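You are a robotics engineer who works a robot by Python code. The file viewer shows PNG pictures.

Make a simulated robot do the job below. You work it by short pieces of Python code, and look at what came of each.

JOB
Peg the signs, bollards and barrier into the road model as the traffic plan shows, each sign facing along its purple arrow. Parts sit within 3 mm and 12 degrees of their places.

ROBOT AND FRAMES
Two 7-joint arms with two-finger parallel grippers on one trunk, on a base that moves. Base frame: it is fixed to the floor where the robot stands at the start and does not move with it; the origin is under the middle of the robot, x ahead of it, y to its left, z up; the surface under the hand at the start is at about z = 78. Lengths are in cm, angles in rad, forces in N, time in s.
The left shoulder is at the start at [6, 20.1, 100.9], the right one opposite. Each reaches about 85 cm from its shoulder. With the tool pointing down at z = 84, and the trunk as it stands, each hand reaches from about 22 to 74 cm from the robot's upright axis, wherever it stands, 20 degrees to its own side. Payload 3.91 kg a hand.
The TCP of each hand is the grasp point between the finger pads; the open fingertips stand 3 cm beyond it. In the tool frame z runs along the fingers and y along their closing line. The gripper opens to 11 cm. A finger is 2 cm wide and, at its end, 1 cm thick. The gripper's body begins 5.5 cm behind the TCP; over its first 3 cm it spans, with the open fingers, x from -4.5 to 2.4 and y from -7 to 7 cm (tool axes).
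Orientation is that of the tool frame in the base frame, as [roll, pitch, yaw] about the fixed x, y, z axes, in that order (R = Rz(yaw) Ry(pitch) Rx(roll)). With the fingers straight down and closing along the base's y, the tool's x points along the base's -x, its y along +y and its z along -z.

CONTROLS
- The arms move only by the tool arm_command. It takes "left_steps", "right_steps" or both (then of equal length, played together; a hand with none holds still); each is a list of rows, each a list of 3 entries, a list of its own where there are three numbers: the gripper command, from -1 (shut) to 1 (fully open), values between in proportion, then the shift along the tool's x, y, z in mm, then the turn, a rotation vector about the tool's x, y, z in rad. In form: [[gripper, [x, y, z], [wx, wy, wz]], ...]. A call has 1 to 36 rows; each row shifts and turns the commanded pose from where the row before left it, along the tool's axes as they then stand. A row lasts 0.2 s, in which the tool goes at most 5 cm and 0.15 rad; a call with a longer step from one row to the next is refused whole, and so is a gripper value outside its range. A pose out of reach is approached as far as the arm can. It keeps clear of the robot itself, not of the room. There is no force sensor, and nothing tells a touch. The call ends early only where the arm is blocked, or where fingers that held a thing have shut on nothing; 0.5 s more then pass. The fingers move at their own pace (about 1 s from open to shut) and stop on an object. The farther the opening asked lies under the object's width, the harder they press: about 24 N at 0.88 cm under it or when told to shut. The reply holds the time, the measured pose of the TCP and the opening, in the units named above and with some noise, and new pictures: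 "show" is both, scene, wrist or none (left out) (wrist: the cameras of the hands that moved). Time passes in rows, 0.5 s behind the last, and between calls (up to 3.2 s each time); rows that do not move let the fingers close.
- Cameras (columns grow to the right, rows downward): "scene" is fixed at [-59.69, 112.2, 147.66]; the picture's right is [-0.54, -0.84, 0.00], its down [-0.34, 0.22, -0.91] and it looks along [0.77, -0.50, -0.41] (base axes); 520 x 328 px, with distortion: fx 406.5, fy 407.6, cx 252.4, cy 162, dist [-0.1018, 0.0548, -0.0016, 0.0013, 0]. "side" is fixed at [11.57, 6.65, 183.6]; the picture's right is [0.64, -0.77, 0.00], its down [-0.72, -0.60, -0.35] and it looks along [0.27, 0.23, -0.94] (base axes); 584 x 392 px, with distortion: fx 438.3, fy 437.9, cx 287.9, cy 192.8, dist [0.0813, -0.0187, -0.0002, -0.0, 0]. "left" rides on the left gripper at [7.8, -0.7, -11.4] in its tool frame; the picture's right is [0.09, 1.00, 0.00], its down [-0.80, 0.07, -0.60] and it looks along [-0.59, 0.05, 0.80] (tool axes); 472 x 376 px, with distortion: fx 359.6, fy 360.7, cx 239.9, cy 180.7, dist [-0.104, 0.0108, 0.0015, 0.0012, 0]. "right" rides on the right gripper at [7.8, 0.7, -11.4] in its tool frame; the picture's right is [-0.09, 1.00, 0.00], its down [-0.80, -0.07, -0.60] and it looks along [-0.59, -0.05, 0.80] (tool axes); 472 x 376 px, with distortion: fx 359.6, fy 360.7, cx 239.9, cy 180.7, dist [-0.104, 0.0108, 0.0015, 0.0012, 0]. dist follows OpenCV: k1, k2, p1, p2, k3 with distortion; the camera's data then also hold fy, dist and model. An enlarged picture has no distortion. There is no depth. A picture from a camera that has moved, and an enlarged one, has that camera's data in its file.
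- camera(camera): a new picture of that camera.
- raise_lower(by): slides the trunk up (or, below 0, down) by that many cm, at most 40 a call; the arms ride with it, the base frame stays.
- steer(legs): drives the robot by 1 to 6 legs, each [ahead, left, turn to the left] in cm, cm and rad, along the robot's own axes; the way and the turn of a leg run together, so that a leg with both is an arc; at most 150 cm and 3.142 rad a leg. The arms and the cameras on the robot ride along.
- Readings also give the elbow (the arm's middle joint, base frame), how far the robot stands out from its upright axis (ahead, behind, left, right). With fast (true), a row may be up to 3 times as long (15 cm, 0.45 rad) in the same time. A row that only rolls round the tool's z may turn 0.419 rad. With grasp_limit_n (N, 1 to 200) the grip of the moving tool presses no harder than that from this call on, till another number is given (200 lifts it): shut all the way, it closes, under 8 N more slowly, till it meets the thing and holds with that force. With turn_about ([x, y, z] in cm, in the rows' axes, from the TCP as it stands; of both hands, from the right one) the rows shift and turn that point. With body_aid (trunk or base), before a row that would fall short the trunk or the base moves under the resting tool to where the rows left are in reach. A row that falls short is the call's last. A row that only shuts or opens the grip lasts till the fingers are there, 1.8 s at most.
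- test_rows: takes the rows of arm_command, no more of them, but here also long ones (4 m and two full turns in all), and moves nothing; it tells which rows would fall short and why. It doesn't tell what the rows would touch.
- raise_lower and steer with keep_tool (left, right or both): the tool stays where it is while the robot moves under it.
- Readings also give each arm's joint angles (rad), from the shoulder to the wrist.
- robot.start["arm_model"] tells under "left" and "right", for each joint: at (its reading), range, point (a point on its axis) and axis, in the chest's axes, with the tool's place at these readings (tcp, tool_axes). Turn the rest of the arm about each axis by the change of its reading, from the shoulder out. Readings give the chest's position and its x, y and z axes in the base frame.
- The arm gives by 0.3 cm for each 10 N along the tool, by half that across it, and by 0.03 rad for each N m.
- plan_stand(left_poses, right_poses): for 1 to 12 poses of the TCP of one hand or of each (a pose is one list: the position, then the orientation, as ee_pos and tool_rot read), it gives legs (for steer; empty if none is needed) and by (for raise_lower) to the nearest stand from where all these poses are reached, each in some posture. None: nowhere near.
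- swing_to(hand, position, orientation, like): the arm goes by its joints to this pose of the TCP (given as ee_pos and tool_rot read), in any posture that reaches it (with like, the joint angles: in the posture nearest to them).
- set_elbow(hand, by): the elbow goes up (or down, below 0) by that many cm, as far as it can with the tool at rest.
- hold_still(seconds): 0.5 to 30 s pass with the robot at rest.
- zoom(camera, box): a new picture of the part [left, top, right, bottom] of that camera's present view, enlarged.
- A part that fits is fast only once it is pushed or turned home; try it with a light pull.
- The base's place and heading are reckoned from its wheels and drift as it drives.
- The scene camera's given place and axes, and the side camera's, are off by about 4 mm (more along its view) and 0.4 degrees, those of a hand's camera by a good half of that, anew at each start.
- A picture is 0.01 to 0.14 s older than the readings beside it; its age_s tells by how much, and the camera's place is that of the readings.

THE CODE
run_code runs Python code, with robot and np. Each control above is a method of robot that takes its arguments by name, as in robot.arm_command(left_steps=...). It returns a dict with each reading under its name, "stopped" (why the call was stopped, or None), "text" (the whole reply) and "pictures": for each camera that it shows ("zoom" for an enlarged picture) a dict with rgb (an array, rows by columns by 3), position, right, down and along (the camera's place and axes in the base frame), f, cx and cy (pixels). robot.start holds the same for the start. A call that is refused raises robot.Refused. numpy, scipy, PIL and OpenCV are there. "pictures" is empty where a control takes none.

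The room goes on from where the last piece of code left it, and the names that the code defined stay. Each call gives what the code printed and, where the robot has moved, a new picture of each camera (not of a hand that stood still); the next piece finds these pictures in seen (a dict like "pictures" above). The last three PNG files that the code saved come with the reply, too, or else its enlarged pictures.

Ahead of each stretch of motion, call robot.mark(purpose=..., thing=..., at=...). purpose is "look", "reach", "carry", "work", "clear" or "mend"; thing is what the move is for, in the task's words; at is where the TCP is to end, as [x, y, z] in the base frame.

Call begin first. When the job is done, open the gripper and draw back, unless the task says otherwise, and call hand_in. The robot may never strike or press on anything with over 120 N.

Request:
begin()

```text
The code runs in /workdir/runs/start0.
t: 0.0
left_ee_pos: [36.69, 47.62, 103.74]
left_tool_rot: [-3.14, -0.002, 3.141]
left_gripper_width: 11.02
left_joint angles: [0.496, 0.124, -0.026, 1.513, -0.307, 1.335, -0.476]
left_elbow: [9.97, 33.48, 131.81]
right_ee_pos: [44.54, 0.44, 103.19]
right_tool_rot: [-3.14, -0.002, -3.141]
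right_gripper_width: 11.01
right_joint angles: [-0.695, 0.595, -0.12, 1.428, -0.229, 1.325, 0.667]
right_elbow: [20.29, -18.46, 131.12]
trunk travel left (down, up): [-45.3, 13.7]
robot x, y, heading: [0.06, -0.08, 0.0]
stands out: [49.8, 28.7, 54.5, 29.8]
chest position: [0.16, 0.06, 100.84]
chest axes: [[1.0, 0.0, -0.0015], [0.0, 1.0, -0.0011], [0.0015, 0.0011, 1.0]]
at 0 s; pictures: scene, right, left, side
```

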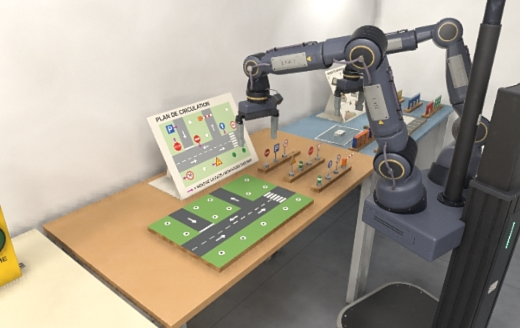

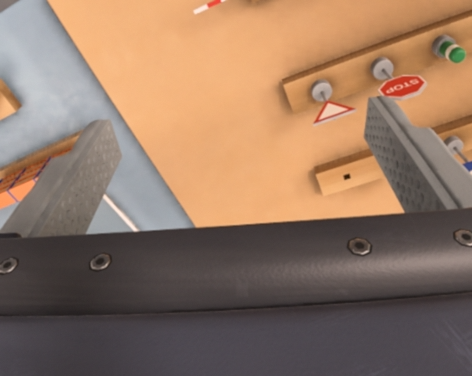

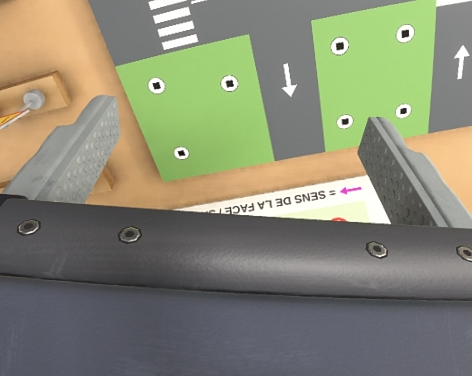

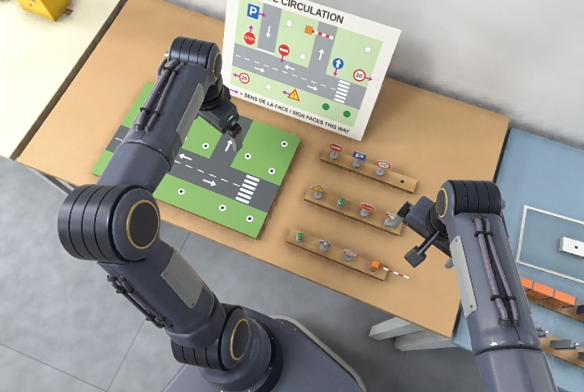

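```python
from PIL import Image
import cv2
print(robot.start.keys())
print(robot.start['arm_model'])
def Z(cam,box,name=None):
    r=robot.zoom(camera=cam,box=box)
    p=r['pictures']['zoom']
    if name: Image.fromarray(p['rgb']).save(name)
    return p
p1=Z('side',[215,0,410,145],'a.png')
p2=Z('scene',[135,85,275,205],'b.png')
p3=Z('side',[275,135,435,295],'c.png')
print({k:(v if k!='rgb' else v.shape) for k,v in p1.items()})
print({k:(v if k!='rgb' else v.shape) for k,v in robot.start['pictures']['left'].items()})
```

```text
dict_keys(['stopped', 'text', 't', 'left_ee_pos', 'left_tool_rot', 'left_gripper_width', 'left_joint angles', 'left_elbow', 'right_ee_pos', 'right_tool_rot', 'right_gripper_width', 'right_joint angles', 'right_elbow', 'trunk travel left (down, up)', 'robot x, y, heading', 'stands out', 'chest position', 'chest axes', 'pictures', 'arm_model'])
{'left': {'at': [0.49637, 0.12374, -0.02688, 1.5125, -0.30683, 1.33588, -0.4763], 'range': [[-2.25147, 2.25147], [-1.46608, 2.05949], [-2.56563, 2.56563], [0.03491, 2.6529], [-2.86234, 2.86234], [-2.00713, 2.00713], [-3.00197, 3.00197]], 'point': [[5.87, 14.53, -15.07], [5.84, 20.03, 0.05], [6.93, 24.03, 9.31], [9.46, 33.37, 30.9], [18.1, 37.82, 28.6], [36.45, 47.29, 23.71], [36.46, 47.3, 16.71]], 'axis': [[-0.0015, 0.3419, 0.9397], [-0.4757, 0.8264, -0.3014], [-0.1071, -0.3945, -0.9126], [-0.4989, 0.8153, -0.2939], [-0.8648, -0.4462, 0.2304], [-0.4585, 0.8887, 0.0001], [-0.0021, -0.0012, 1.0]], 'slides': [False, False, False, False, False, False, False], 'tcp': [36.49, 47.31, 3.21], 'tool_axes': [[-1.0, 0.0001, -0.0021], [0.0001, 1.0, 0.0012], [0.0021, 0.0012, -1.0]]}, 'right': {'at': [-0.69394, 0.59568, -0.12078, 1.4282, -0.22916, 1.32505, 0.66602], 'range': [[-2.25147, 2.25147], [-1.46608, 2.05949], [-2.56563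, 2.56563], [0.03491, 2.6529], [-2.86234, 2.86234], [-2.00713, 2.00713], [-3.00197, 3.00197]], 'point': [[5.87, -14.71, -15.1], [5.84, -20.25, 0.01], [10.2, -19.72, 9.15], [20.37, -18.48, 30.48], [28.0, -12.5, 28.07], [44.19, 0.22, 22.96], [44.2, 0.22, 15.96]], 'axis': [[0.0015, 0.3439, -0.939], [-0.64, 0.7219, 0.2634], [0.4299, 0.0522, 0.9014], [-0.5585, 0.7998, 0.22], [0.7633, 0.5994, -0.2411], [-0.6177, 0.7864, -0.0005], [0.0021, 0.001, -1.0]], 'slides': [False, False, False, False, False, False, False], 'tcp': [44.23, 0.24, 2.46], 'tool_axes': [[-1.0, 0.0002, -0.0021], [0.0002, 1.0, 0.001], [0.0021, 0.001, -1.0]]}}
{'position': array([ 11.57,   6.65, 183.6 ]), 'right': array([ 0.644, -0.765,  0.   ]), 'down': array([-0.7154, -0.6023, -0.3542]), 'along': array([ 0.2709,  0.2281, -0.9352]), 'f': 1202.7, 'cx': 225.2, 'cy': 521.7, 'age_s': 0.022, 'rgb': (391, 584, 3)}
{'position': array([ 29.13,  46.94, 115.22]), 'right': array([-8.790e-02,  9.961e-01, -1.000e-04]), 'down': array([0.8016, 0.0708, 0.5937]), 'along': array([ 0.5915,  0.0522, -0.8047]), 'f': 359.6, 'cx': 239.9, 'cy': 180.7, 'fy': 360.7, 'dist': array([-0.104 ,  0.0108,  0.0015,  0.0012,  0.    ]), 'model': 'radial', 'age_s': 0.026, 'rgb': (376, 472, 3)}
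at 0 s; pictures: a.png, b.png, c.png
```

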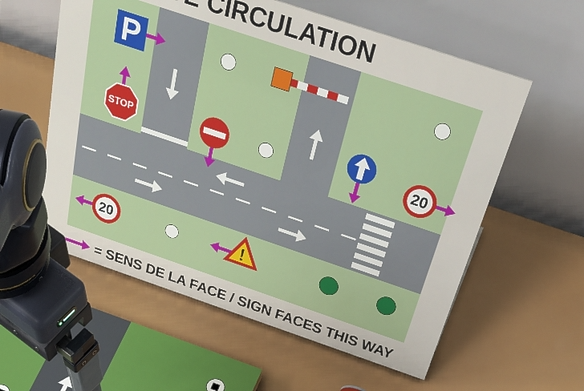

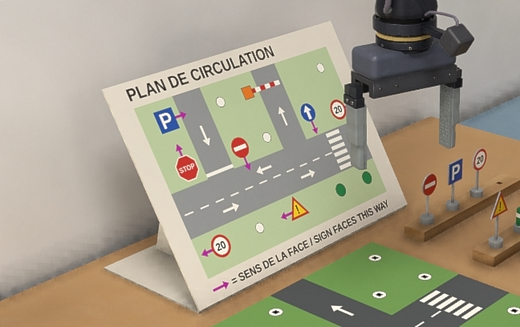

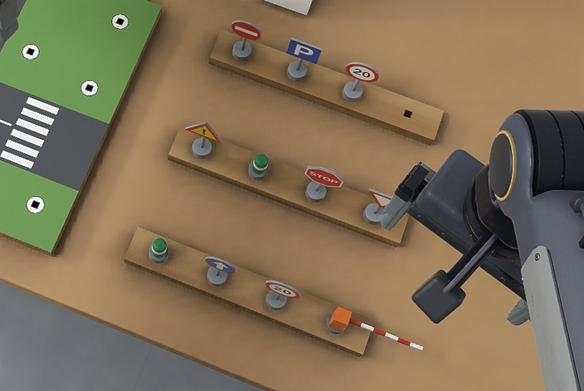

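```python
p1=Z('scene',[250,130,360,200],'a.png')
p2=Z('scene',[140,160,320,280],'b.png')
p3=Z('side',[85,75,305,245],'c.png')
```

```text
at 0 s; pictures: a.png, b.png, c.png
```

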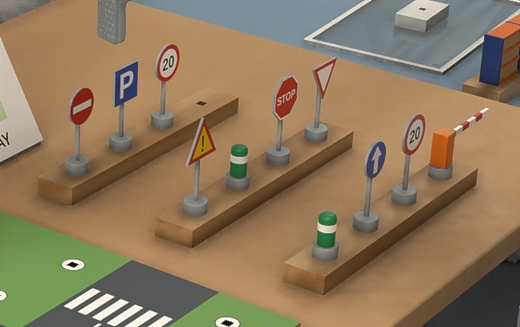

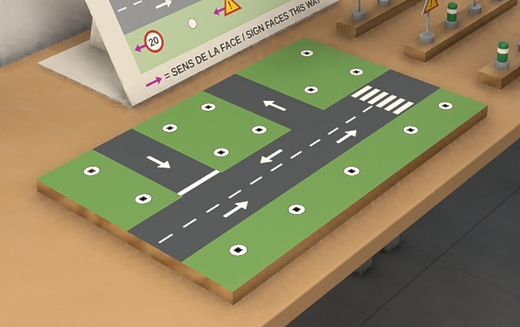

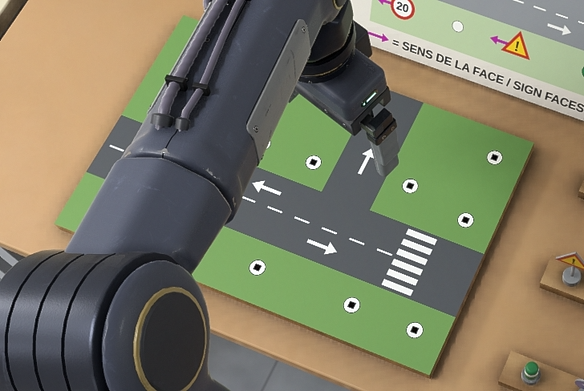

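```python
q1=Z('side',[315,135,420,200],'a.png')
q2=Z('side',[300,175,410,240],'b.png')
q3=Z('side',[285,220,415,290],'c.png')
```

```text
at 0 s; pictures: a.png, b.png, c.png
```

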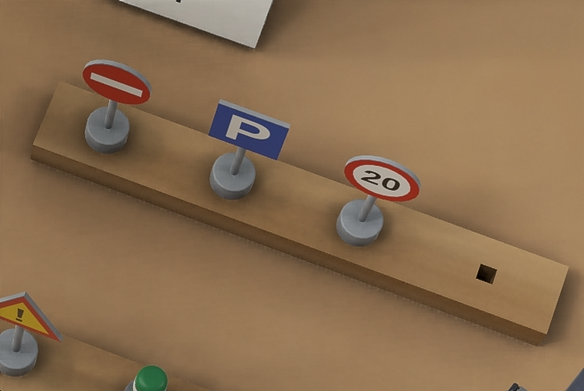

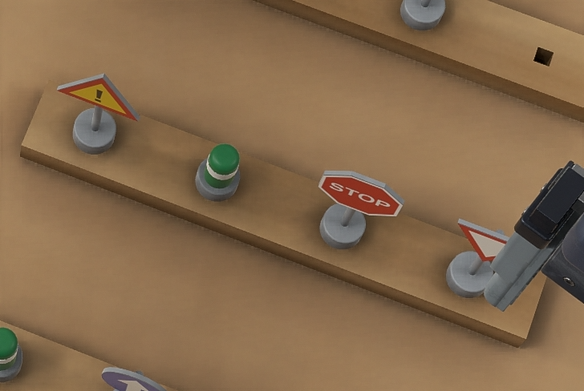

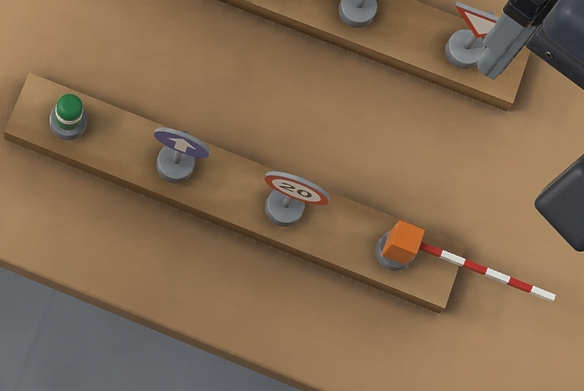

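```python
from scipy.spatial.transform import Rotation as Rot
from scipy.optimize import least_squares
np.set_printoptions(precision=3,suppress=True,linewidth=150)
def camR(p):
    M=np.array([p['right'],p['down'],p['along']],float)
    U,S,Vt=np.linalg.svd(M); return U@Vt
def camK(p): return np.array([[p['f'],0,p['cx']],[0,p.get('fy',p['f']),p['cy']],[0,0,1]],float)
def camD(p): return np.array(p.get('dist',np.zeros(5)),float)
def ray(p,uv):
    n=cv2.undistortPoints(np.array(uv,float).reshape(-1,1,2),camK(p),camD(p)).reshape(-1,2)
    d=np.c_[n,np.ones(len(n))]@camR(p)
    d/=np.linalg.norm(d,axis=1,keepdims=True)
    return d
def onz(p,uv,z):
    d=ray(p,uv); o=np.array(p['position'],float)
    return (o+d*((z-o[2])/d[:,2:3])).squeeze()
def proj(p,X):
    X=np.array(X,float).reshape(-1,3)
    Xc=(X-np.array(p['position']))@camR(p).T
    uv,_=cv2.projectPoints(Xc,np.zeros(3),np.zeros(3),camK(p),camD(p))
    return uv.reshape(-1,2).squeeze()
def tri(obs):
    A=np.zeros((3,3));b=np.zeros(3);L=[]
    for p,uv in obs:
        d=ray(p,uv)[0];o=np.array(p['position'],float)
        M=np.eye(3)-np.outer(d,d);A+=M;b+=M@o;L.append((M,o))
    X=np.linalg.solve(A,b)
    return X,[round(float(np.linalg.norm(M@(X-o))),2) for M,o in L]
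def holes(p,amin=15):
    im=p['rgb'].astype(int)
    w=((im.min(2)>165)&(im.max(2)-im.min(2)<55)).astype(np.uint8)
    cs,h=cv2.findContours(w,cv2.RETR_CCOMP,cv2.CHAIN_APPROX_NONE)
    out=[]
    for i,c in enumerate(cs):
        if h[0][i][3]==-1 and h[0][i][2]!=-1 and len(c)>=8 and cv2.contourArea(c)>amin:
            e=cv2.fitEllipse(c)
            ar=cv2.contourArea(c)/(np.pi*e[1][0]*e[1][1]/4)
            u,v=int(round(e[0][0])),int(round(e[0][1]))
            if 0.92<ar<1.08 and 0<=v<im.shape[0] and 0<=u<im.shape[1] and im[v,u].max()<130: out.append((e[0][0],e[0][1],max(e[1])))
    return out
hs=holes(p2);hd=holes(p3)
for h in hs: print('scene',np.round(h,1),onz(p2,h[:2],79.5))
for h in hd: print('side',np.round(h,1),onz(p3,h[:2],79.5))
pl=robot.start['pictures']['left']; pr=robot.start['pictures']['right']
for h in holes(pl): print('left',np.round(h,1),onz(pl,h[:2],79.5))
```

```text
scene [237.7 249.5  16.5] [21.446 69.919 79.5  ]
scene [296.2 209.   15.4] [24.266 61.191 79.5  ]
scene [142.8 198.3  15.2] [35.079 74.219 79.5  ]
scene [351.2 170.6  14.5] [27.288 51.979 79.5  ]
scene [ 91.1 170.5  14.8] [43.381 76.843 79.5  ]
scene [220.9 151.8  14.1] [38.904 62.532 79.5  ]
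scene [410.4 129.5  13.1] [30.9   40.808 79.5  ]
scene [258.6 129.4  13. ] [40.942 56.272 79.5  ]
scene [169.6 127.6  13.2] [47.208 65.168 79.5  ]
scene [207.8 106.8  12.8] [49.25  58.888 79.5  ]
scene [445.  105.2  12.5] [33.314 33.507 79.5  ]
scene [310.8  89.5  12.8] [46.033 45.547 79.5  ]
scene [356.   71.5  12. ] [46.977 37.768 79.5  ]
scene [306.4  52.9  11.3] [55.293 40.401 79.5  ]
side [414.4 329.8  15.2] [30.411 34.942 79.5  ]
side [351.2 304.6  14.8] [28.131 42.093 79.5  ]
side [257.  267.1  15. ] [24.633 52.998 79.5  ]
side [465.1 219.7  14.1] [43.684 39.209 79.5  ]
side [409.8 185.7  14.3] [42.826 46.759 79.5  ]
side [313.1 162.   14. ] [37.922 57.242 79.5  ]
side [494.1 157.   13.5] [51.756 41.784 79.5  ]
left [180.9 152.5  14.2] [51.919 42.007 79.5  ]
left [344.5 121.3  15.8] [46.201 60.111 79.5  ]
left [403.  110.5  15.9] [44.219 66.325 79.5  ]
left [156.   85.4  16.5] [43.848 39.426 79.5  ]
left [228.9  82.9  16. ] [42.969 47.017 79.5  ]
left [339.3  45.7  17.6] [38.092 57.554 79.5  ]
left [404.6  33.2  18.8] [36.124 63.724 79.5  ]
at 0 s; pictures: none, as the robot has not moved
```

```python
S={'20L':(237.7,249.5),'e1':(296.2,209),'stop':(142.8,198.3),'warn':(351.2,170.6),'P':(91.1,170.5),'noentry':(220.9,151.8),'b1':(410.4,129.5),'e2':(258.6,129.4),'e3':(169.6,127.6),'barrier':(207.8,106.8),'b2':(445,105.2),'blue':(310.8,89.5),'20R':(356,71.5),'e4':(306.4,52.9)}
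D={'b2':(414.4,329.8),'b1':(351.2,304.6),'warn':(257,267.1),'20R':(465.1,219.7),'blue':(409.8,185.7),'e2':(313.1,162),'e4':(494.1,157)}
L={'e4':(180.9,152.5),'barrier':(344.5,121.3),'e3':(403,110.5),'20R':(156,85.4),'blue':(228.9,82.9),'e2':(339.3,45.7),'noentry':(404.6,33.2)}
for k in S:
    o=[(p2,S[k])]
    if k in D:
        print(k,'scene-side',tri(o+[(p3,D[k])]))
    if k in L:
        print(k,'scene-left',tri(o+[(pl,L[k])]))
    if k in L and k in D:
        print(k,'side-left',tri([(p3,D[k]),(pl,L[k])]))
z1=Z('scene',[252,135,312,175],'a.png')
z2=Z('scene',[280,138,340,188],'b.png')
z3=Z('scene',[304,148,364,196],'c.png')
```

```text
warn scene-side (array([24.942, 52.917, 80.767]), [0.62, 0.62])
noentry scene-left (array([36.179, 63.443, 80.967]), [0.48, 0.48])
b1 scene-side (array([28.385, 42.068, 80.865]), [0.61, 0.61])
e2 scene-side (array([38.12 , 57.179, 80.792]), [0.69, 0.69])
e2 scene-left (array([38.013, 57.432, 81.124]), [0.46, 0.46])
e2 side-left (array([38.409, 58.021, 77.902]), [0.08, 0.08])
e3 scene-left (array([44.104, 66.055, 80.927]), [0.58, 0.58])
barrier scene-left (array([45.948, 59.991, 81.05 ]), [0.57, 0.57])
b2 scene-side (array([30.652, 34.985, 80.922]), [0.63, 0.63])
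blue scene-side (array([42.961, 46.767, 80.876]), [0.69, 0.69])
blue scene-left (array([42.488, 47.312, 81.515]), [0.41, 0.41])
blue side-left (array([43.077, 46.993, 78.974]), [0.1, 0.1])
20R scene-side (array([43.783, 39.252, 80.967]), [0.69, 0.69])
20R scene-left (array([43.06 , 40.147, 81.866]), [0.29, 0.29])
20R side-left (array([43.887, 39.341, 79.157]), [0.1, 0.1])
e4 scene-side (array([51.793, 41.849, 80.962]), [0.72, 0.72])
e4 scene-left (array([50.825, 42.654, 81.822]), [0.48, 0.48])
e4 side-left (array([51.957, 41.935, 79.25 ]), [0.11, 0.11])
at 0 s; pictures: a.png, b.png, c.png
```

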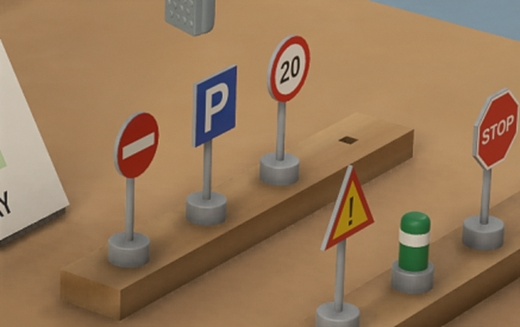

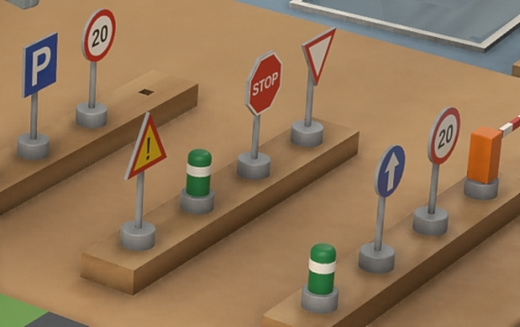

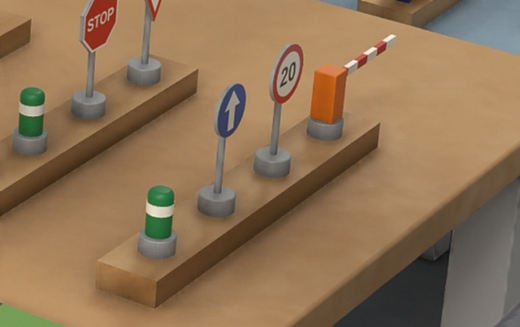

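```python
rs=[robot.camera(camera='left') for i in range(6)]
print(rs[0]['text'])
print(rs[0].keys())
for r in rs:
    p=r['pictures']['left']; print(r.get('t'),p['position'],np.round(p['along'],4).tolist(),np.round(p['right'],4).tolist(),r.get('left_ee_pos'),r.get('left_tool_rot'))
a=Z('side',[222,0,322,100],'a.png')
b=Z('side',[295,15,395,125],'b.png')
c=Z('left',[130,50,260,170],'c.png')
print({k:(v if k!='rgb' else v.shape) for k,v in c.items()})
```

```text
taken
dict_keys(['stopped', 'text', 'taken', 'pictures'])
None [ 29.13  46.94 115.22] [0.5915, 0.0522, -0.8047] [-0.0879, 0.9961, -0.0001] None None
None [ 29.13  46.94 115.22] [0.5915, 0.0522, -0.8047] [-0.0879, 0.9961, -0.0001] None None
None [ 29.13  46.94 115.22] [0.5915, 0.0522, -0.8047] [-0.0879, 0.9961, -0.0001] None None
None [ 29.13  46.94 115.22] [0.5915, 0.0522, -0.8047] [-0.0879, 0.9961, -0.0001] None None
None [ 29.13  46.94 115.22] [0.5915, 0.0522, -0.8047] [-0.0879, 0.9961, -0.0001] None None
None [ 29.13  46.94 115.22] [0.5915, 0.0522, -0.8047] [-0.0879, 0.9961, -0.0001] None None
{'position': array([ 29.13,  46.94, 115.22]), 'right': array([-0.088,  0.996, -0.   ]), 'down': array([0.802, 0.071, 0.594]), 'along': array([ 0.592,  0.052, -0.805]), 'f': 1098.4, 'cx': 377.3, 'cy': 408.9, 'age_s': 0.026, 'rgb': (376, 472, 3)}
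at 0 s; pictures: a.png, b.png, c.png
```

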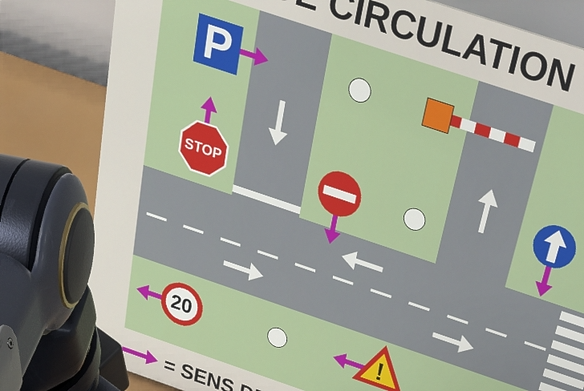

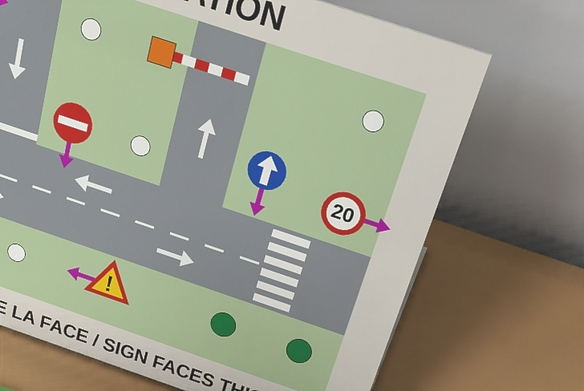

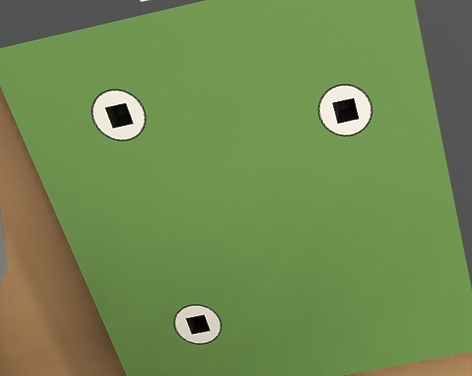

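```python
ra=Z('right',[275,40,435,200],'a.png')
la=Z('left',[0,60,130,170],'b.png')
rb=Z('right',[360,20,472,115],'c.png')
print({k:(np.round(v,4).tolist() if k not in('rgb','model') else 0) for k,v in pr.items()})
print({k:(np.round(v,4).tolist() if k not in('rgb','model') else 0) for k,v in ra.items()})
```

```text
{'position': [36.63, 1.19, 114.5], 'right': [0.0885, 0.9961, -0.0024], 'down': [0.8011, -0.0698, 0.5946], 'along': [0.5921, -0.0545, -0.804], 'f': 359.6, 'cx': 239.9, 'cy': 180.7, 'fy': 360.7, 'dist': [-0.104, 0.0108, 0.0015, 0.0012, 0.0], 'model': 0, 'age_s': 0.03, 'rgb': 0}
{'position': [36.63, 1.19, 114.5], 'right': [0.0885, 0.9961, -0.0024], 'down': [0.8011, -0.0698, 0.5946], 'along': [0.5921, -0.0545, -0.804], 'f': 808.4, 'cx': -33.8, 'cy': 331.9, 'age_s': 0.03, 'rgb': 0}
at 0 s; pictures: a.png, b.png, c.png
```

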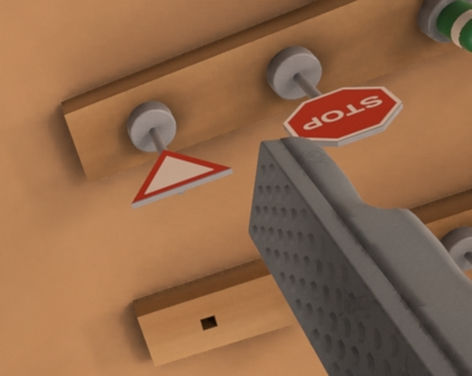

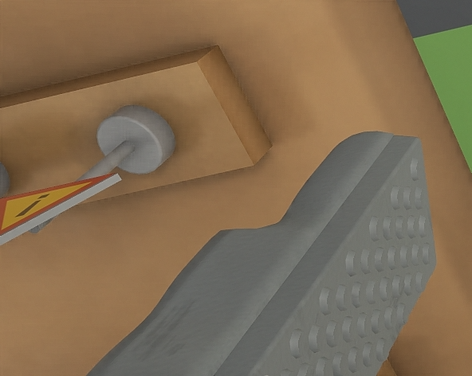

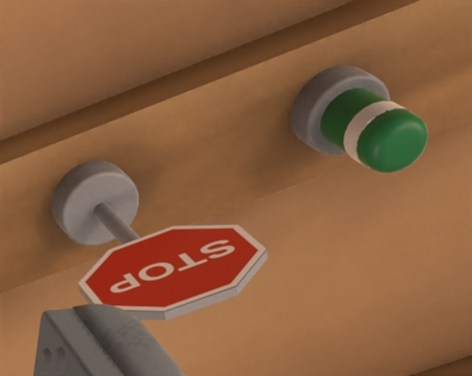

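```python
def corr(p,d):
    q=dict(p); R=camR(p)@Rot.from_rotvec(d[3:]).as_matrix().T
    q['right'],q['down'],q['along']=R; q['position']=np.array(p['position'])+d[:3]; return q
O=[]
for k in S: O.append(('h_'+k,0,p2,S[k]))
for k in D: O.append(('h_'+k,1,p3,D[k]))
for k in L: O.append(('h_'+k,2,pl,L[k]))
def add(n,*a):
    for c,p,uv in a: O.append((n,c,p,uv))
add('rh',(1,q1,(486,273)),(0,z1,(348,140)),(3,ra,(208,322)))
add('r2rft',(1,q2,(527,339)),(3,ra,(62,102)),(0,z2,(359,131)))
add('r2lft',(1,q2,(22,147)),(2,la,(198,61)),(0,z2,(133,267)))
add('r2lfb',(1,q2,(21,156)),(2,la,(219,45)),(0,z2,(134,294)))
add('r2lbt',(1,q2,(46,85)),(2,la,(254,166)),(0,z2,(81,250)))
add('r2lbb',(2,la,(271,147)),(0,z2,(83,277)))
add('B_warn',(1,q2,(95,129)),(2,la,(129,146)),(0,z2,(137,231)))
add('B_stop',(1,q2,(343,224)),(3,rb,(98,207)),(0,z2,(253,161)))
add('B_yield',(1,q2,(470,272)),(3,ra,(152,131)),(0,z2,(307,129)))
add('C_stop',(1,q2,(361,195)),(3,rb,(173,268)),(0,z2,(264,84)))
add('T_bolA',(1,q2,(223,157)),(3,rb,(395,141)),(0,z2,(198,153)))
add('T_bolB',(1,q3,(69,105)),(0,z3,(159,190)))
add('B_noentry',(1,q1,(107,128)),(0,z1,(128,244)))
add('B_P',(1,q1,(233,173)),(0,z1,(206,203)))
add('B_20a',(1,q1,(360,220)),(0,z1,(279,164)))
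add('C_noentry',(1,q1,(116,84)),(0,z1,(138,146)))
add('C_P',(1,q1,(249,131)),(0,z1,(216,106)))
add('C_20a',(1,q1,(381,181)),(0,z1,(290,69)))
add('B_blue',(1,q3,(176,161)),(0,z3,(216,196)))
add('B_20b',(1,q3,(285,205)),(0,z3,(272,157)))
add('C_blue',(1,q3,(181,144)),(0,z3,(231,110)))
add('C_20b',(1,q3,(296,190)),(0,z3,(288,74)))
add('T_barrier',(1,q3,(405,238)),(0,z3,(329,68)))
add('E_barrier',(1,q3,(554,297)),(0,z3,(394,38)))
add('T_warn',(1,q2,(104,75)),(0,z2,(148,112)))
names=sorted({o[0] for o in O})
X0={}
for n in names:
    ob=[(o[2],o[3]) for o in O if o[0]==n]
    X0[n]=tri(ob)[0] if len(ob)>1 else onz(ob[0][0],ob[0][1],80.5)
def res(x):
    C=x[:24].reshape(4,6); zb=x[24]; P=dict(zip(names,x[25:].reshape(-1,3)))
    r=[]
    for n,c,p,uv in O: r+=list((proj(corr(p,C[c]),P[n])-uv)/(0.5 if n[:2]=='h_' else 1.5))
    for c,s in enumerate([1,1,.55,.55]): r+=list(C[c,:3]/(0.4*s))+list(C[c,3:]/(0.007*s))
    for n in names:
        if n[:2]=='h_': r.append((P[n][2]-zb)/0.005)
    return np.array(r)
sol=least_squares(res,np.r_[np.zeros(24),79.8,np.concatenate([X0[n] for n in names])])
C0=sol.x[:24].reshape(4,6);P0=dict(zip(names,sol.x[25:].reshape(-1,3)))
print(sol.cost,len(sol.fun));print(C0)
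for n in names: print(n,P0[n])
```

```text
48.048148689018895 214
[[-0.165  0.02  -0.277  0.003  0.007 -0.004]
 [-0.039  0.125  0.026  0.001  0.    -0.003]
 [-0.152 -0.115  0.221 -0.003  0.001 -0.005]
 [ 0.214  0.071 -0.145  0.001 -0.002  0.004]]
B_20a [60.845 17.665 80.495]
B_20b [38.119 10.451 80.511]
B_P [59.012 23.524 80.493]
B_blue [36.294 16.319 80.478]
B_noentry [57.144 29.408 80.489]
B_stop [49.558 14.052 80.524]
B_warn [45.807 25.72  80.608]
B_yield [51.449  8.161 80.519]
C_20a [60.452 17.499 85.712]
C_20b [37.729 10.289 85.675]
C_P [58.684 23.345 85.697]
C_blue [35.888 16.184 85.714]
C_noentry [56.769 29.251 85.68 ]
C_stop [49.161 13.976 85.803]
E_barrier [42.379 -2.956 83.016]
T_barrier [39.871  4.68  83.825]
T_bolA [47.62  19.916 83.107]
T_bolB [34.437 22.238 83.214]
T_warn [45.542 25.661 87.986]
h_20L [19.123 70.585 79.806]
h_20R [43.611 39.199 79.806]
h_P [40.483 77.356 79.806]
h_b1 [28.107 42.146 79.806]
h_b2 [30.374 35.015 79.806]
h_barrier [46.019 59.792 79.806]
h_blue [42.775 46.761 79.806]
h_e1 [21.792 62.049 79.806]
h_e2 [37.936 57.258 79.806]
h_e3 [44.068 65.961 79.806]
h_e4 [51.675 41.756 79.806]
h_noentry [35.993 63.402 79.806]
h_stop [32.407 74.788 79.806]
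h_warn [24.666 53.049 79.806]
r2lbb [46.675 29.017 78.083]
r2lbt [46.498 29.177 79.861]
r2lfb [43.177 28.072 78.204]
r2lft [43.153 28.085 79.806]
r2rft [50.503  4.36  79.69 ]
rh [62.743 11.783 79.777]
at 0 s; pictures: none, as the robot has not moved
```

```python
a=Z('left',[0,80,70,136],'a.png')
b=Z('scene',[280,145,320,180],'b.png')
c=Z('side',[150,230,460,392],'c.png')
d=P0['B_noentry']-P0['B_20a'];print(np.degrees(np.arctan2(d[1],d[0]))-90)
d=P0['h_20L']-P0['h_b2'];print(np.degrees(np.arctan2(d[1],d[0]))-90)
ps=robot.start['pictures']['side']
print('table front',onz(ps,[(14,158),(452,337),(270,262)],78))
print('leg foot',onz(ps,[(372,335),(380,327)],0))
print('base',onz(ps,[(282,320),(350,370),(365,390)],25))
print('plan',onz(ps,[(360,140)],78), tri([(corr(ps,C0[1]),(401,30)),(corr(robot.start['pictures']['scene'],C0[0]),(231,93))]))
TH=np.radians(17.5)
def pose(p,psi): return [float(p[0]),float(p[1]),float(p[2]),np.pi,0.0,float((psi+np.pi)%(2*np.pi)-np.pi)]
A_=TH+np.pi/2;B_=TH+np.pi;C_=TH+1.5*np.pi
ps_=[pose([*P0['h_P'][:2],87],B_),pose([*P0['h_P'][:2],98],B_),pose([*P0['h_stop'][:2],87],C_),pose([*P0['h_20L'][:2],87],B_),pose([*P0['B_20a'][:2],87],A_),pose([*P0['B_20a'][:2],98],A_),pose([*P0['T_barrier'][:2],84.5],A_),pose([*P0['T_bolB'][:2],84.5],A_),pose([*P0['h_b2'][:2],84.5],A_),pose([*P0['B_20b'][:2],87],C_)]
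print(robot.plan_stand(left_poses=ps_)['text'])
```

```text
17.49519130973124
17.551904847415784
table front [[  3.969  92.693  78.   ]
 [ 39.369 -18.295  78.   ]
 [ 25.62   24.157  78.   ]]
leg foot [[ 40.158 -12.71    0.   ]
 [ 44.653 -13.362   0.   ]]
base [[ 20.108  16.512  25.   ]
 [ 22.671 -10.916  25.   ]
 [ 21.091 -18.163  25.   ]]
plan [66.283 27.36  78.   ] (array([ 79.913,  31.479, 104.319]), [0.22, 0.22])
legs: [[0.0, 22.5, 0.0], [0.0, 0.0, -0.262]]
by: 10.0
at 0 s; pictures: scene, side, a.png, b.png, c.png
```

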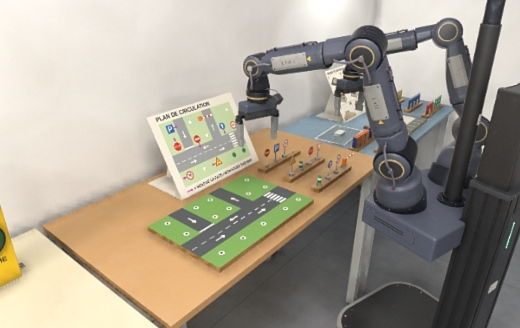

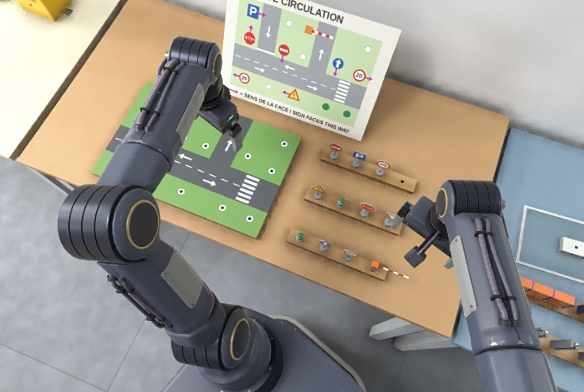

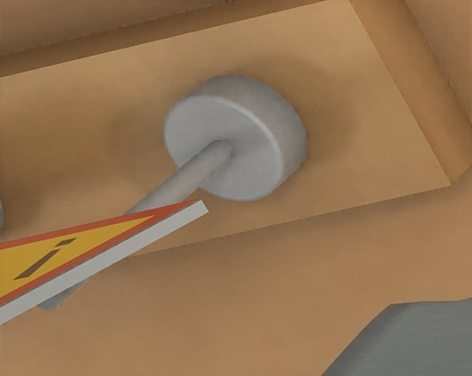

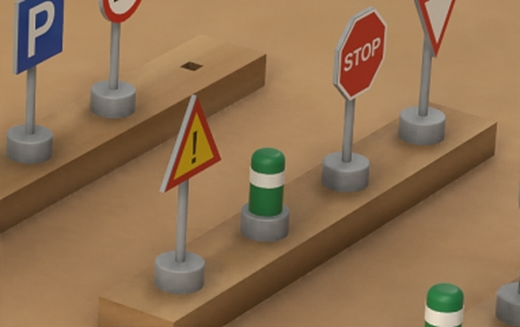

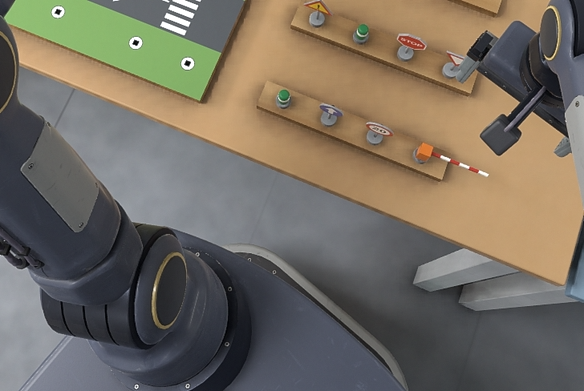

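```python
from scipy.ndimage import map_coordinates
ZB=79.8
def zoom_at(X,p,w=79,cam='left'):
    u,v=proj(p,X); H,W=p['rgb'].shape[:2]; h=w*H/W
    if not(3<u<W-3 and 3<v<H-3): return None
    l=int(np.clip(u-w/2,0,W-w)); t=int(np.clip(v-h/2,0,H-h-1))
    return Z(cam,[l,t,l+w,int(t+round(h))])
def fitcirc(P,r0=None):
    c=P.mean(0)
    f=lambda x:np.linalg.norm(P-x[:2],axis=1)-(x[2] if r0 is None else r0)
    s=least_squares(f,np.r_[c,0.9],loss='cauchy',f_scale=0.01)
    return s.x[:2],(s.x[2] if r0 is None else r0),np.abs(s.fun)<0.025
def ring(zp,X,search=1.0,r0=None):
    # centre of the white ring round a hole; returns pixel in zp
    im=zp['rgb'].astype(float); z=X[2]
    g=np.arange(-search-1.2,search+1.2,0.03); gx,gy=np.meshgrid(g+X[0],g+X[1])
    uv=proj(zp,np.c_[gx.ravel(),gy.ravel(),np.full(gx.size,z)])
    b=map_coordinates(im[...,2],[uv[:,1],uv[:,0]],order=1,cval=80).reshape(gx.shape).astype(np.float32)
    k=np.arange(-40,41)*0.03; rr=np.hypot(*np.meshgrid(k,k)); T=((rr>0.6)&(rr<0.83))/1.0-((rr>0.92)&(rr<1.1))*0.9
    m=cv2.matchTemplate(b,T.astype(np.float32),cv2.TM_CCORR); j,i=np.unravel_index(m.argmax(),m.shape)
    c=np.array([gx[j+40,i+40],gy[j+40,i+40]])
    for it in range(2):
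        pts=[]; rs=np.arange(0.66,1.12,0.005)
        for a in np.arange(0,2*np.pi,np.pi/45):
            Q=c+rs[:,None]*[np.cos(a),np.sin(a)]; uv=proj(zp,np.c_[Q,np.full(len(Q),z)])
            if uv.min()<1 or uv[:,0].max()>im.shape[1]-2 or uv[:,1].max()>im.shape[0]-2: continue
            v=np.array([map_coordinates(im[...,ch],[uv[:,1],uv[:,0]],order=1) for ch in range(3)])
            wi=np.median(v[2,:15]); o=v[:,-10:].mean(1)
            if wi<140 or o[1]<o[2]+25: continue
            th=(wi+v[2].min())/2; n=np.argmax(v[2]<th)
            if n<5: continue
            r=rs[n-1]+0.005*(v[2,n-1]-th)/(v[2,n-1]-v[2,n]); pts.append(c+r*np.array([np.cos(a),np.sin(a)]))
        if len(pts)<18: return None
        P=np.array(pts)
        f=lambda x:np.linalg.norm(P-x[:2],axis=1)-(x[2] if r0 is None else r0)
        s=least_squares(f,np.r_[c,0.87],loss='cauchy',f_scale=0.01); c=s.x[:2]; ok=np.abs(s.fun)<0.025
    return dict(uv=proj(zp,[*c,z]),c=c,r=s.x[2],n=int(ok.sum()),sd=float(s.fun[ok].std()))
def lite(p): return {k:v for k,v in p.items() if k!='rgb'}
HP={k[2:]:v.copy() for k,v in P0.items() if k[:2]=='h_'}
VIEWS=[]
def survey(tag,p,r=None,quiet=False):
    V=dict(tag=tag,p=lite(p),obs={},r=None if r is None else {k:v for k,v in r.items() if k not in('pictures','text')})
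    for k,X in HP.items():
        Xc=camR(p)@(X-p['position'])
        if Xc[2]<5 or abs(Xc[0]/Xc[2])>0.72 or not(-0.55<Xc[1]/Xc[2]<0.12): continue
        zp=zoom_at(X,p)
        if zp is None: continue
        h=ring(zp,X)
        if h and h['n']>=45:
            V['obs'][k]=dict(n=(h['uv']-[zp['cx'],zp['cy']])/zp['f'],cnt=h['n'],rad=h['r'])
            if not quiet: print(tag,k,h['c'],'d',h['c']-X[:2],'r %.3f n %d sd %.3f'%(h['r'],h['n'],h['sd']))
    VIEWS.append(V); return V
survey('start',pl,robot.start)
print('post top',[ (z,onz(corr(a,C0[2]),(45,303),z)) for z in (85.7,86.5,87)])
robot.mark(purpose='reach',thing='stand from which the racks and the whole road model are in reach',at=[36.7,47.6,103.7])
r=robot.steer(legs=[[0,12,0]],keep_tool='both')
print(r['text'])
p=robot.camera(camera='left')['pictures']['left']; print(lite(p))
survey('steered',p,r)
Image.fromarray(p['rgb']).save('a.png')
```

```text
start 20R [43.753 39.531] d [0.142 0.332] r 0.853 n 90 sd 0.005
start barrier [46.095 60.06 ] d [0.077 0.268] r 0.850 n 90 sd 0.006
start blue [42.913 47.068] d [0.138 0.307] r 0.853 n 90 sd 0.005
start e2 [38.038 57.491] d [0.102 0.233] r 0.853 n 90 sd 0.005
start e3 [44.142 66.203] d [0.074 0.242] r 0.850 n 90 sd 0.006
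start e4 [51.796 42.094] d [0.12  0.338] r 0.848 n 90 sd 0.006
start noentry [36.086 63.641] d [0.092 0.239] r 0.854 n 90 sd 0.005
post top [(85.7, array([46.249, 25.257, 85.7  ])), (86.5, array([45.784, 25.837, 86.5  ])), (87, array([45.494, 26.199, 87.   ]))]
t: 3.2
left_ee_pos: [36.89, 47.16, 103.87]
left_tool_rot: [-3.14, -0.002, 3.141]
left_gripper_width: 11.02
left_joint angles: [0.307, 0.023, 0.106, 1.756, -0.358, 1.309, -0.117]
left_elbow: [6.57, 43.6, 132.39]
right_ee_pos: [44.49, 0.07, 103.21]
right_tool_rot: [-3.14, -0.002, 3.14]
right_gripper_width: 11.01
right_joint angles: [-0.525, 0.4, -0.178, 1.592, -0.269, 1.292, 0.449]
right_elbow: [17.24, -12.97, 132.25]
trunk travel left (down, up): [-45.3, 13.7]
robot x, y, heading: [-0.31, 11.79, 0.003]
stands out: [49.6, 28.7, 42.5, 31.2]
chest position: [0.06, 11.82, 100.89]
chest axes: [[1.0, -0.0007, -0.0014], [0.0007, 1.0, -0.0006], [0.0014, 0.0006, 1.0]]
{'position': array([ 29.19,  46.43, 115.23]), 'right': array([-0.087,  0.996, -0.001]), 'down': array([0.802, 0.071, 0.593]), 'along': array([ 0.59 ,  0.051, -0.806]), 'f': 359.6, 'cx': 239.9, 'cy': 180.7, 'fy': 360.7, 'dist': array([-0.104,  0.011,  0.002,  0.001,  0.   ]), 'model': 'radial', 'age_s': 0.026}
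steered 20R [43.788 39.233] d [0.177 0.035] r 0.853 n 90 sd 0.005
steered barrier [46.141 59.755] d [ 0.122 -0.036] r 0.849 n 90 sd 0.006
steered blue [42.958 46.773] d [0.183 0.011] r 0.854 n 90 sd 0.005
steered e2 [38.091 57.199] d [ 0.155 -0.058] r 0.854 n 90 sd 0.005
steered e3 [44.189 65.9  ] d [ 0.121 -0.061] r 0.849 n 90 sd 0.006
steered e4 [51.841 41.781] d [0.166 0.025] r 0.848 n 90 sd 0.006
steered noentry [36.137 63.342] d [ 0.144 -0.059] r 0.853 n 90 sd 0.005
at 3 s; pictures: scene, right, left, side, a.png
```

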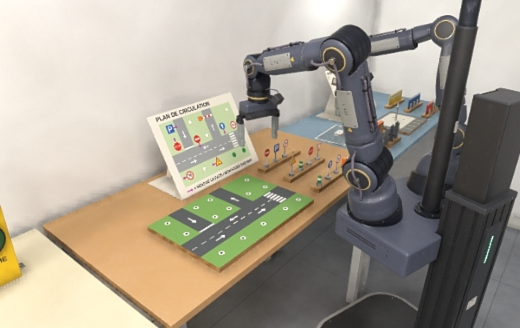

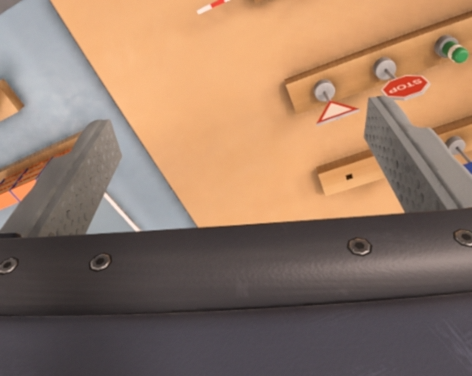

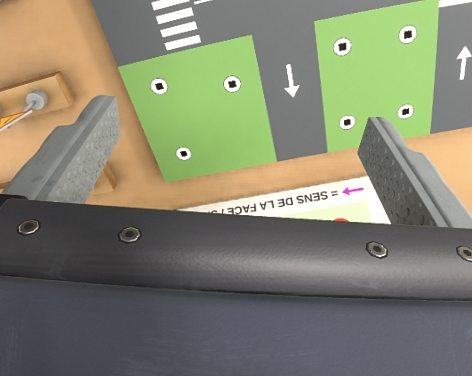

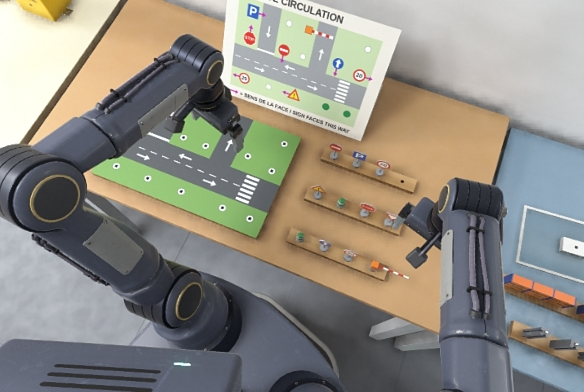

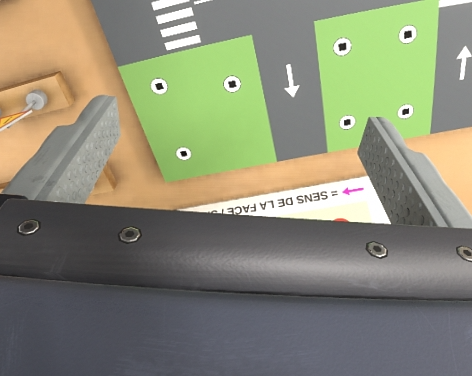

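```python
ST={'r':r}
def Rof(rpy): return Rot.from_euler('xyz',rpy).as_matrix()
def Rpsi(psi): return Rof([np.pi,0,psi])
def cur(hand='left'):
    r=ST['r']; return np.array(r[hand+'_ee_pos'],float),Rof(r[hand+'_tool_rot'])
def G(w): return float(np.clip(w/11*2-1,-1,1))
def psi_of(R): return np.arctan2(R[1,0],R[0,0])%(2*np.pi)
def rows_from(p0,R0,Ps,Rs,gs):
    rows=[];p=p0;R=R0
    for q,Q,g in zip(Ps,Rs,gs):
        rows.append([float(g),[float(v) for v in R.T@(q-p)*10],[float(v) for v in Rot.from_matrix(R.T@Q).as_rotvec()]]);p=q;R=Q
    return rows
def rounded(W,rad):
    W=[np.array(w,float) for w in W]; out=[W[0]]
    for i in range(1,len(W)-1):
        a,b,c=W[i-1],W[i],W[i+1]; r1,r2=rad[i-1]
        la,lc=np.linalg.norm(a-b),np.linalg.norm(c-b)
        s=b+(a-b)/la*min(r1,la*(1 if i==1 else .5)); e=b+(c-b)/lc*min(r2,lc*(1 if i==len(W)-2 else .5))
        out+=list(np.linspace(out[-1],s,60)[1:])
        out+=[(1-t)**2*s+2*t*(1-t)*b+t*t*e for t in np.linspace(0,1,40)[1:]]
    out+=list(np.linspace(out[-1],W[-1],60)[1:])
    return np.array(out)
def plan(W,psi1,g,rad=None,hand='left',vmax=4.5,acc=1.3,g0=None):
    p0,R0=cur(hand); psi0=psi_of(R0)
    P=rounded([p0]+list(W),rad or [(3,4)]*(len(W)-1))
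    sh=np.r_[0,np.cumsum(np.linalg.norm(np.diff(P[:,:2],axis=0),axis=1))]
    s3=np.r_[0,np.cumsum(np.linalg.norm(np.diff(P,axis=0),axis=1))]
    fr=sh/sh[-1] if sh[-1]>2 else s3/max(s3[-1],1e-9)
    ds=np.maximum(np.diff(s3),np.abs(np.diff(fr)*(psi1-psi0))/0.14*vmax)+1e-9; s=np.r_[0,np.cumsum(ds)]
    n=1
    while True:
        k=np.arange(n); v=np.minimum(vmax,acc*np.minimum(k+0.6,n-k-0.4))
        if v.sum()>=s[-1]: break
        n+=1
    sk=np.cumsum(v)/v.sum()*s[-1]
    Ps=np.array([np.interp(sk,s,P[:,i]) for i in range(3)]).T; f=np.interp(sk,s,fr)
    tilt=Rot.from_matrix(R0@Rpsi(psi0).T).as_rotvec()
    Rs=[Rot.from_rotvec(tilt*(1-a)).as_matrix()@Rpsi(psi0+a*(psi1-psi0)) for a in f]
    return rows_from(p0,R0,Ps,Rs,[g]*n)
LOG=[]
def do(rows,right=None,**kw):
    a=dict(left_steps=rows,show='wrist',**kw)
    if right is not None: a['right_steps']=right
    r=robot.arm_command(**a); ST['r']=r; ST['p']=r['pictures']['left']
    LOG.append((rows,{k:v for k,v in r.items() if k not in('pictures',)},lite(ST['p'])))
    print('t',r['t'],'pos',r['left_ee_pos'],'rot',r['left_tool_rot'],'w',r['left_gripper_width'],'stopped',r['stopped'],'rows',len(rows))
    return r
OFF=np.array([0.05,-0.2,0])
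tgt=np.r_[P0['B_blue'][:2],93.0]+OFF
rows=plan([tgt],A_,G(3.6)); n=len(rows)
pR,RR=cur('right'); tR=np.array([42,-21,103.2])
f=[(1-np.cos(np.pi*min(1,(k+1)/(n-2))))/2 for k in range(n)]
rr=rows_from(pR,RR,[pR+(tR-pR)*a for a in f],[RR]*n,[1]*n)
t=robot.test_rows(left_steps=rows,right_steps=rr); print(t['text'])
```

```text
every row is in reach
at 3 s; pictures: scene, side
```

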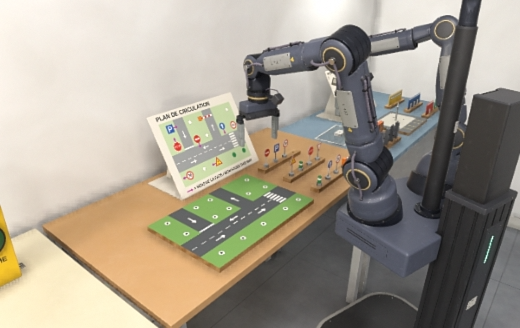

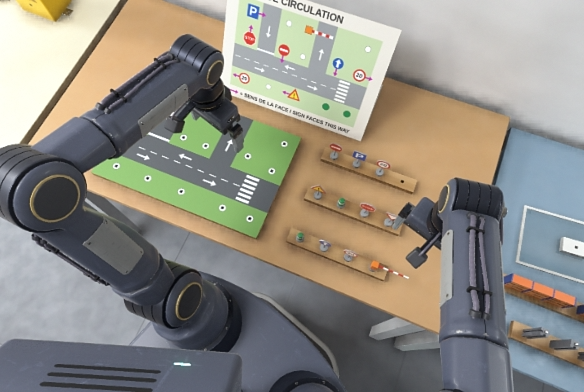

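```python
FIX={'side':{},'scene':{}}
def survey_fixed(cam,ci,w):
    p=robot.start['pictures'][cam]
    for k,X in HP.items():
        zp=zoom_at(X,corr(p,C0[ci]),w=w,cam=cam); h=ring(corr(zp,C0[ci]),X,search=0.5)
        if h and h['n']>=50:
            FIX[cam].setdefault(k,[]).append((h['uv']-[zp['cx'],zp['cy']])/zp['f'])
            print(cam,k,h['c']-X[:2],'r %.3f n %d'%(h['r'],h['n']))
survey_fixed('side',1,98)
robot.mark(purpose='reach',thing='blue arrow sign',at=[float(tgt[0]),float(tgt[1]),87.2])
r=do(rows,rr); print(r['text'])
p=ST['p']; print(lite(p))
survey_fixed('side',1,98)
hb=Z('left',[170,60,310,200],'a.png')
hb2=zoom_at(P0['B_blue']+OFF,p); Image.fromarray(hb2['rgb']).save('b.png')
```

```text
side 20L [-0.015  0.009] r 0.854 n 90
side 20R [ 0.009 -0.012] r 0.853 n 90
side b1 [ 0.001 -0.04 ] r 0.854 n 90
side b2 [-0.02  -0.027] r 0.853 n 90
side blue [ 0.014 -0.014] r 0.850 n 90
side e1 [0.019 0.   ] r 0.853 n 90
side e2 [-0.009 -0.042] r 0.851 n 90
side e4 [ 0.012 -0.013] r 0.846 n 90
side noentry [-0.019 -0.014] r 0.851 n 90
side warn [-0.015 -0.03 ] r 0.851 n 90
t 6.9 pos [36.11, 16.15, 92.97] rot [-3.137, 0.002, 1.882] w 3.59 stopped None rows 13
t: 6.9
left_ee_pos: [36.11, 16.15, 92.97]
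left_tool_rot: [-3.137, 0.002, 1.882]
left_gripper_width: 3.59
left_joint angles: [-0.197, 0.506, 0.459, 1.967, -0.59, 1.023, -0.239]
left_elbow: [21.9, 38.92, 129.91]
right_ee_pos: [41.87, -21.06, 103.11]
right_tool_rot: [-3.141, -0.002, 3.14]
right_gripper_width: 11.01
right_joint angles: [-0.18, 0.178, -0.335, 1.642, -0.3, 1.29, -0.072]
right_elbow: [11.72, -19.01, 132.69]
left joints allow a turn about the tool's z of: [3.142, -4.712]
right joints allow a turn about the tool's z of: [3.142, -2.967]
trunk travel left (down, up): [-45.3, 13.7]
robot x, y, heading: [-0.31, 11.78, 0.003]
stands out: [46.4, 28.7, 34.4, 39.8]
chest position: [0.24, 11.7, 100.98]
chest axes: [[1.0, -0.0007, -0.0015], [0.0007, 1.0, 0.0005], [0.0015, -0.0005, 1.0]]
{'position': array([ 33.24,  23.33, 104.23]), 'right': array([ 0.921,  0.39 , -0.004]), 'down': array([ 0.315, -0.739,  0.595]), 'along': array([ 0.229, -0.549, -0.803]), 'f': 359.6, 'cx': 239.9, 'cy': 180.7, 'fy': 360.7, 'dist': array([-0.104,  0.011,  0.002,  0.001,  0.   ]), 'model': 'radial', 'age_s': 0.032}
side 20L [-0.016  0.009] r 0.852 n 90
side b1 [ 0.001 -0.04 ] r 0.854 n 90
side b2 [-0.02  -0.027] r 0.854 n 90
side barrier [-0.014 -0.017] r 0.847 n 90
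side e3 [-0.015 -0.019] r 0.847 n 90
side e4 [ 0.012 -0.013] r 0.846 n 90
at 7 s; pictures: scene, right, left, side, a.png, b.png
```

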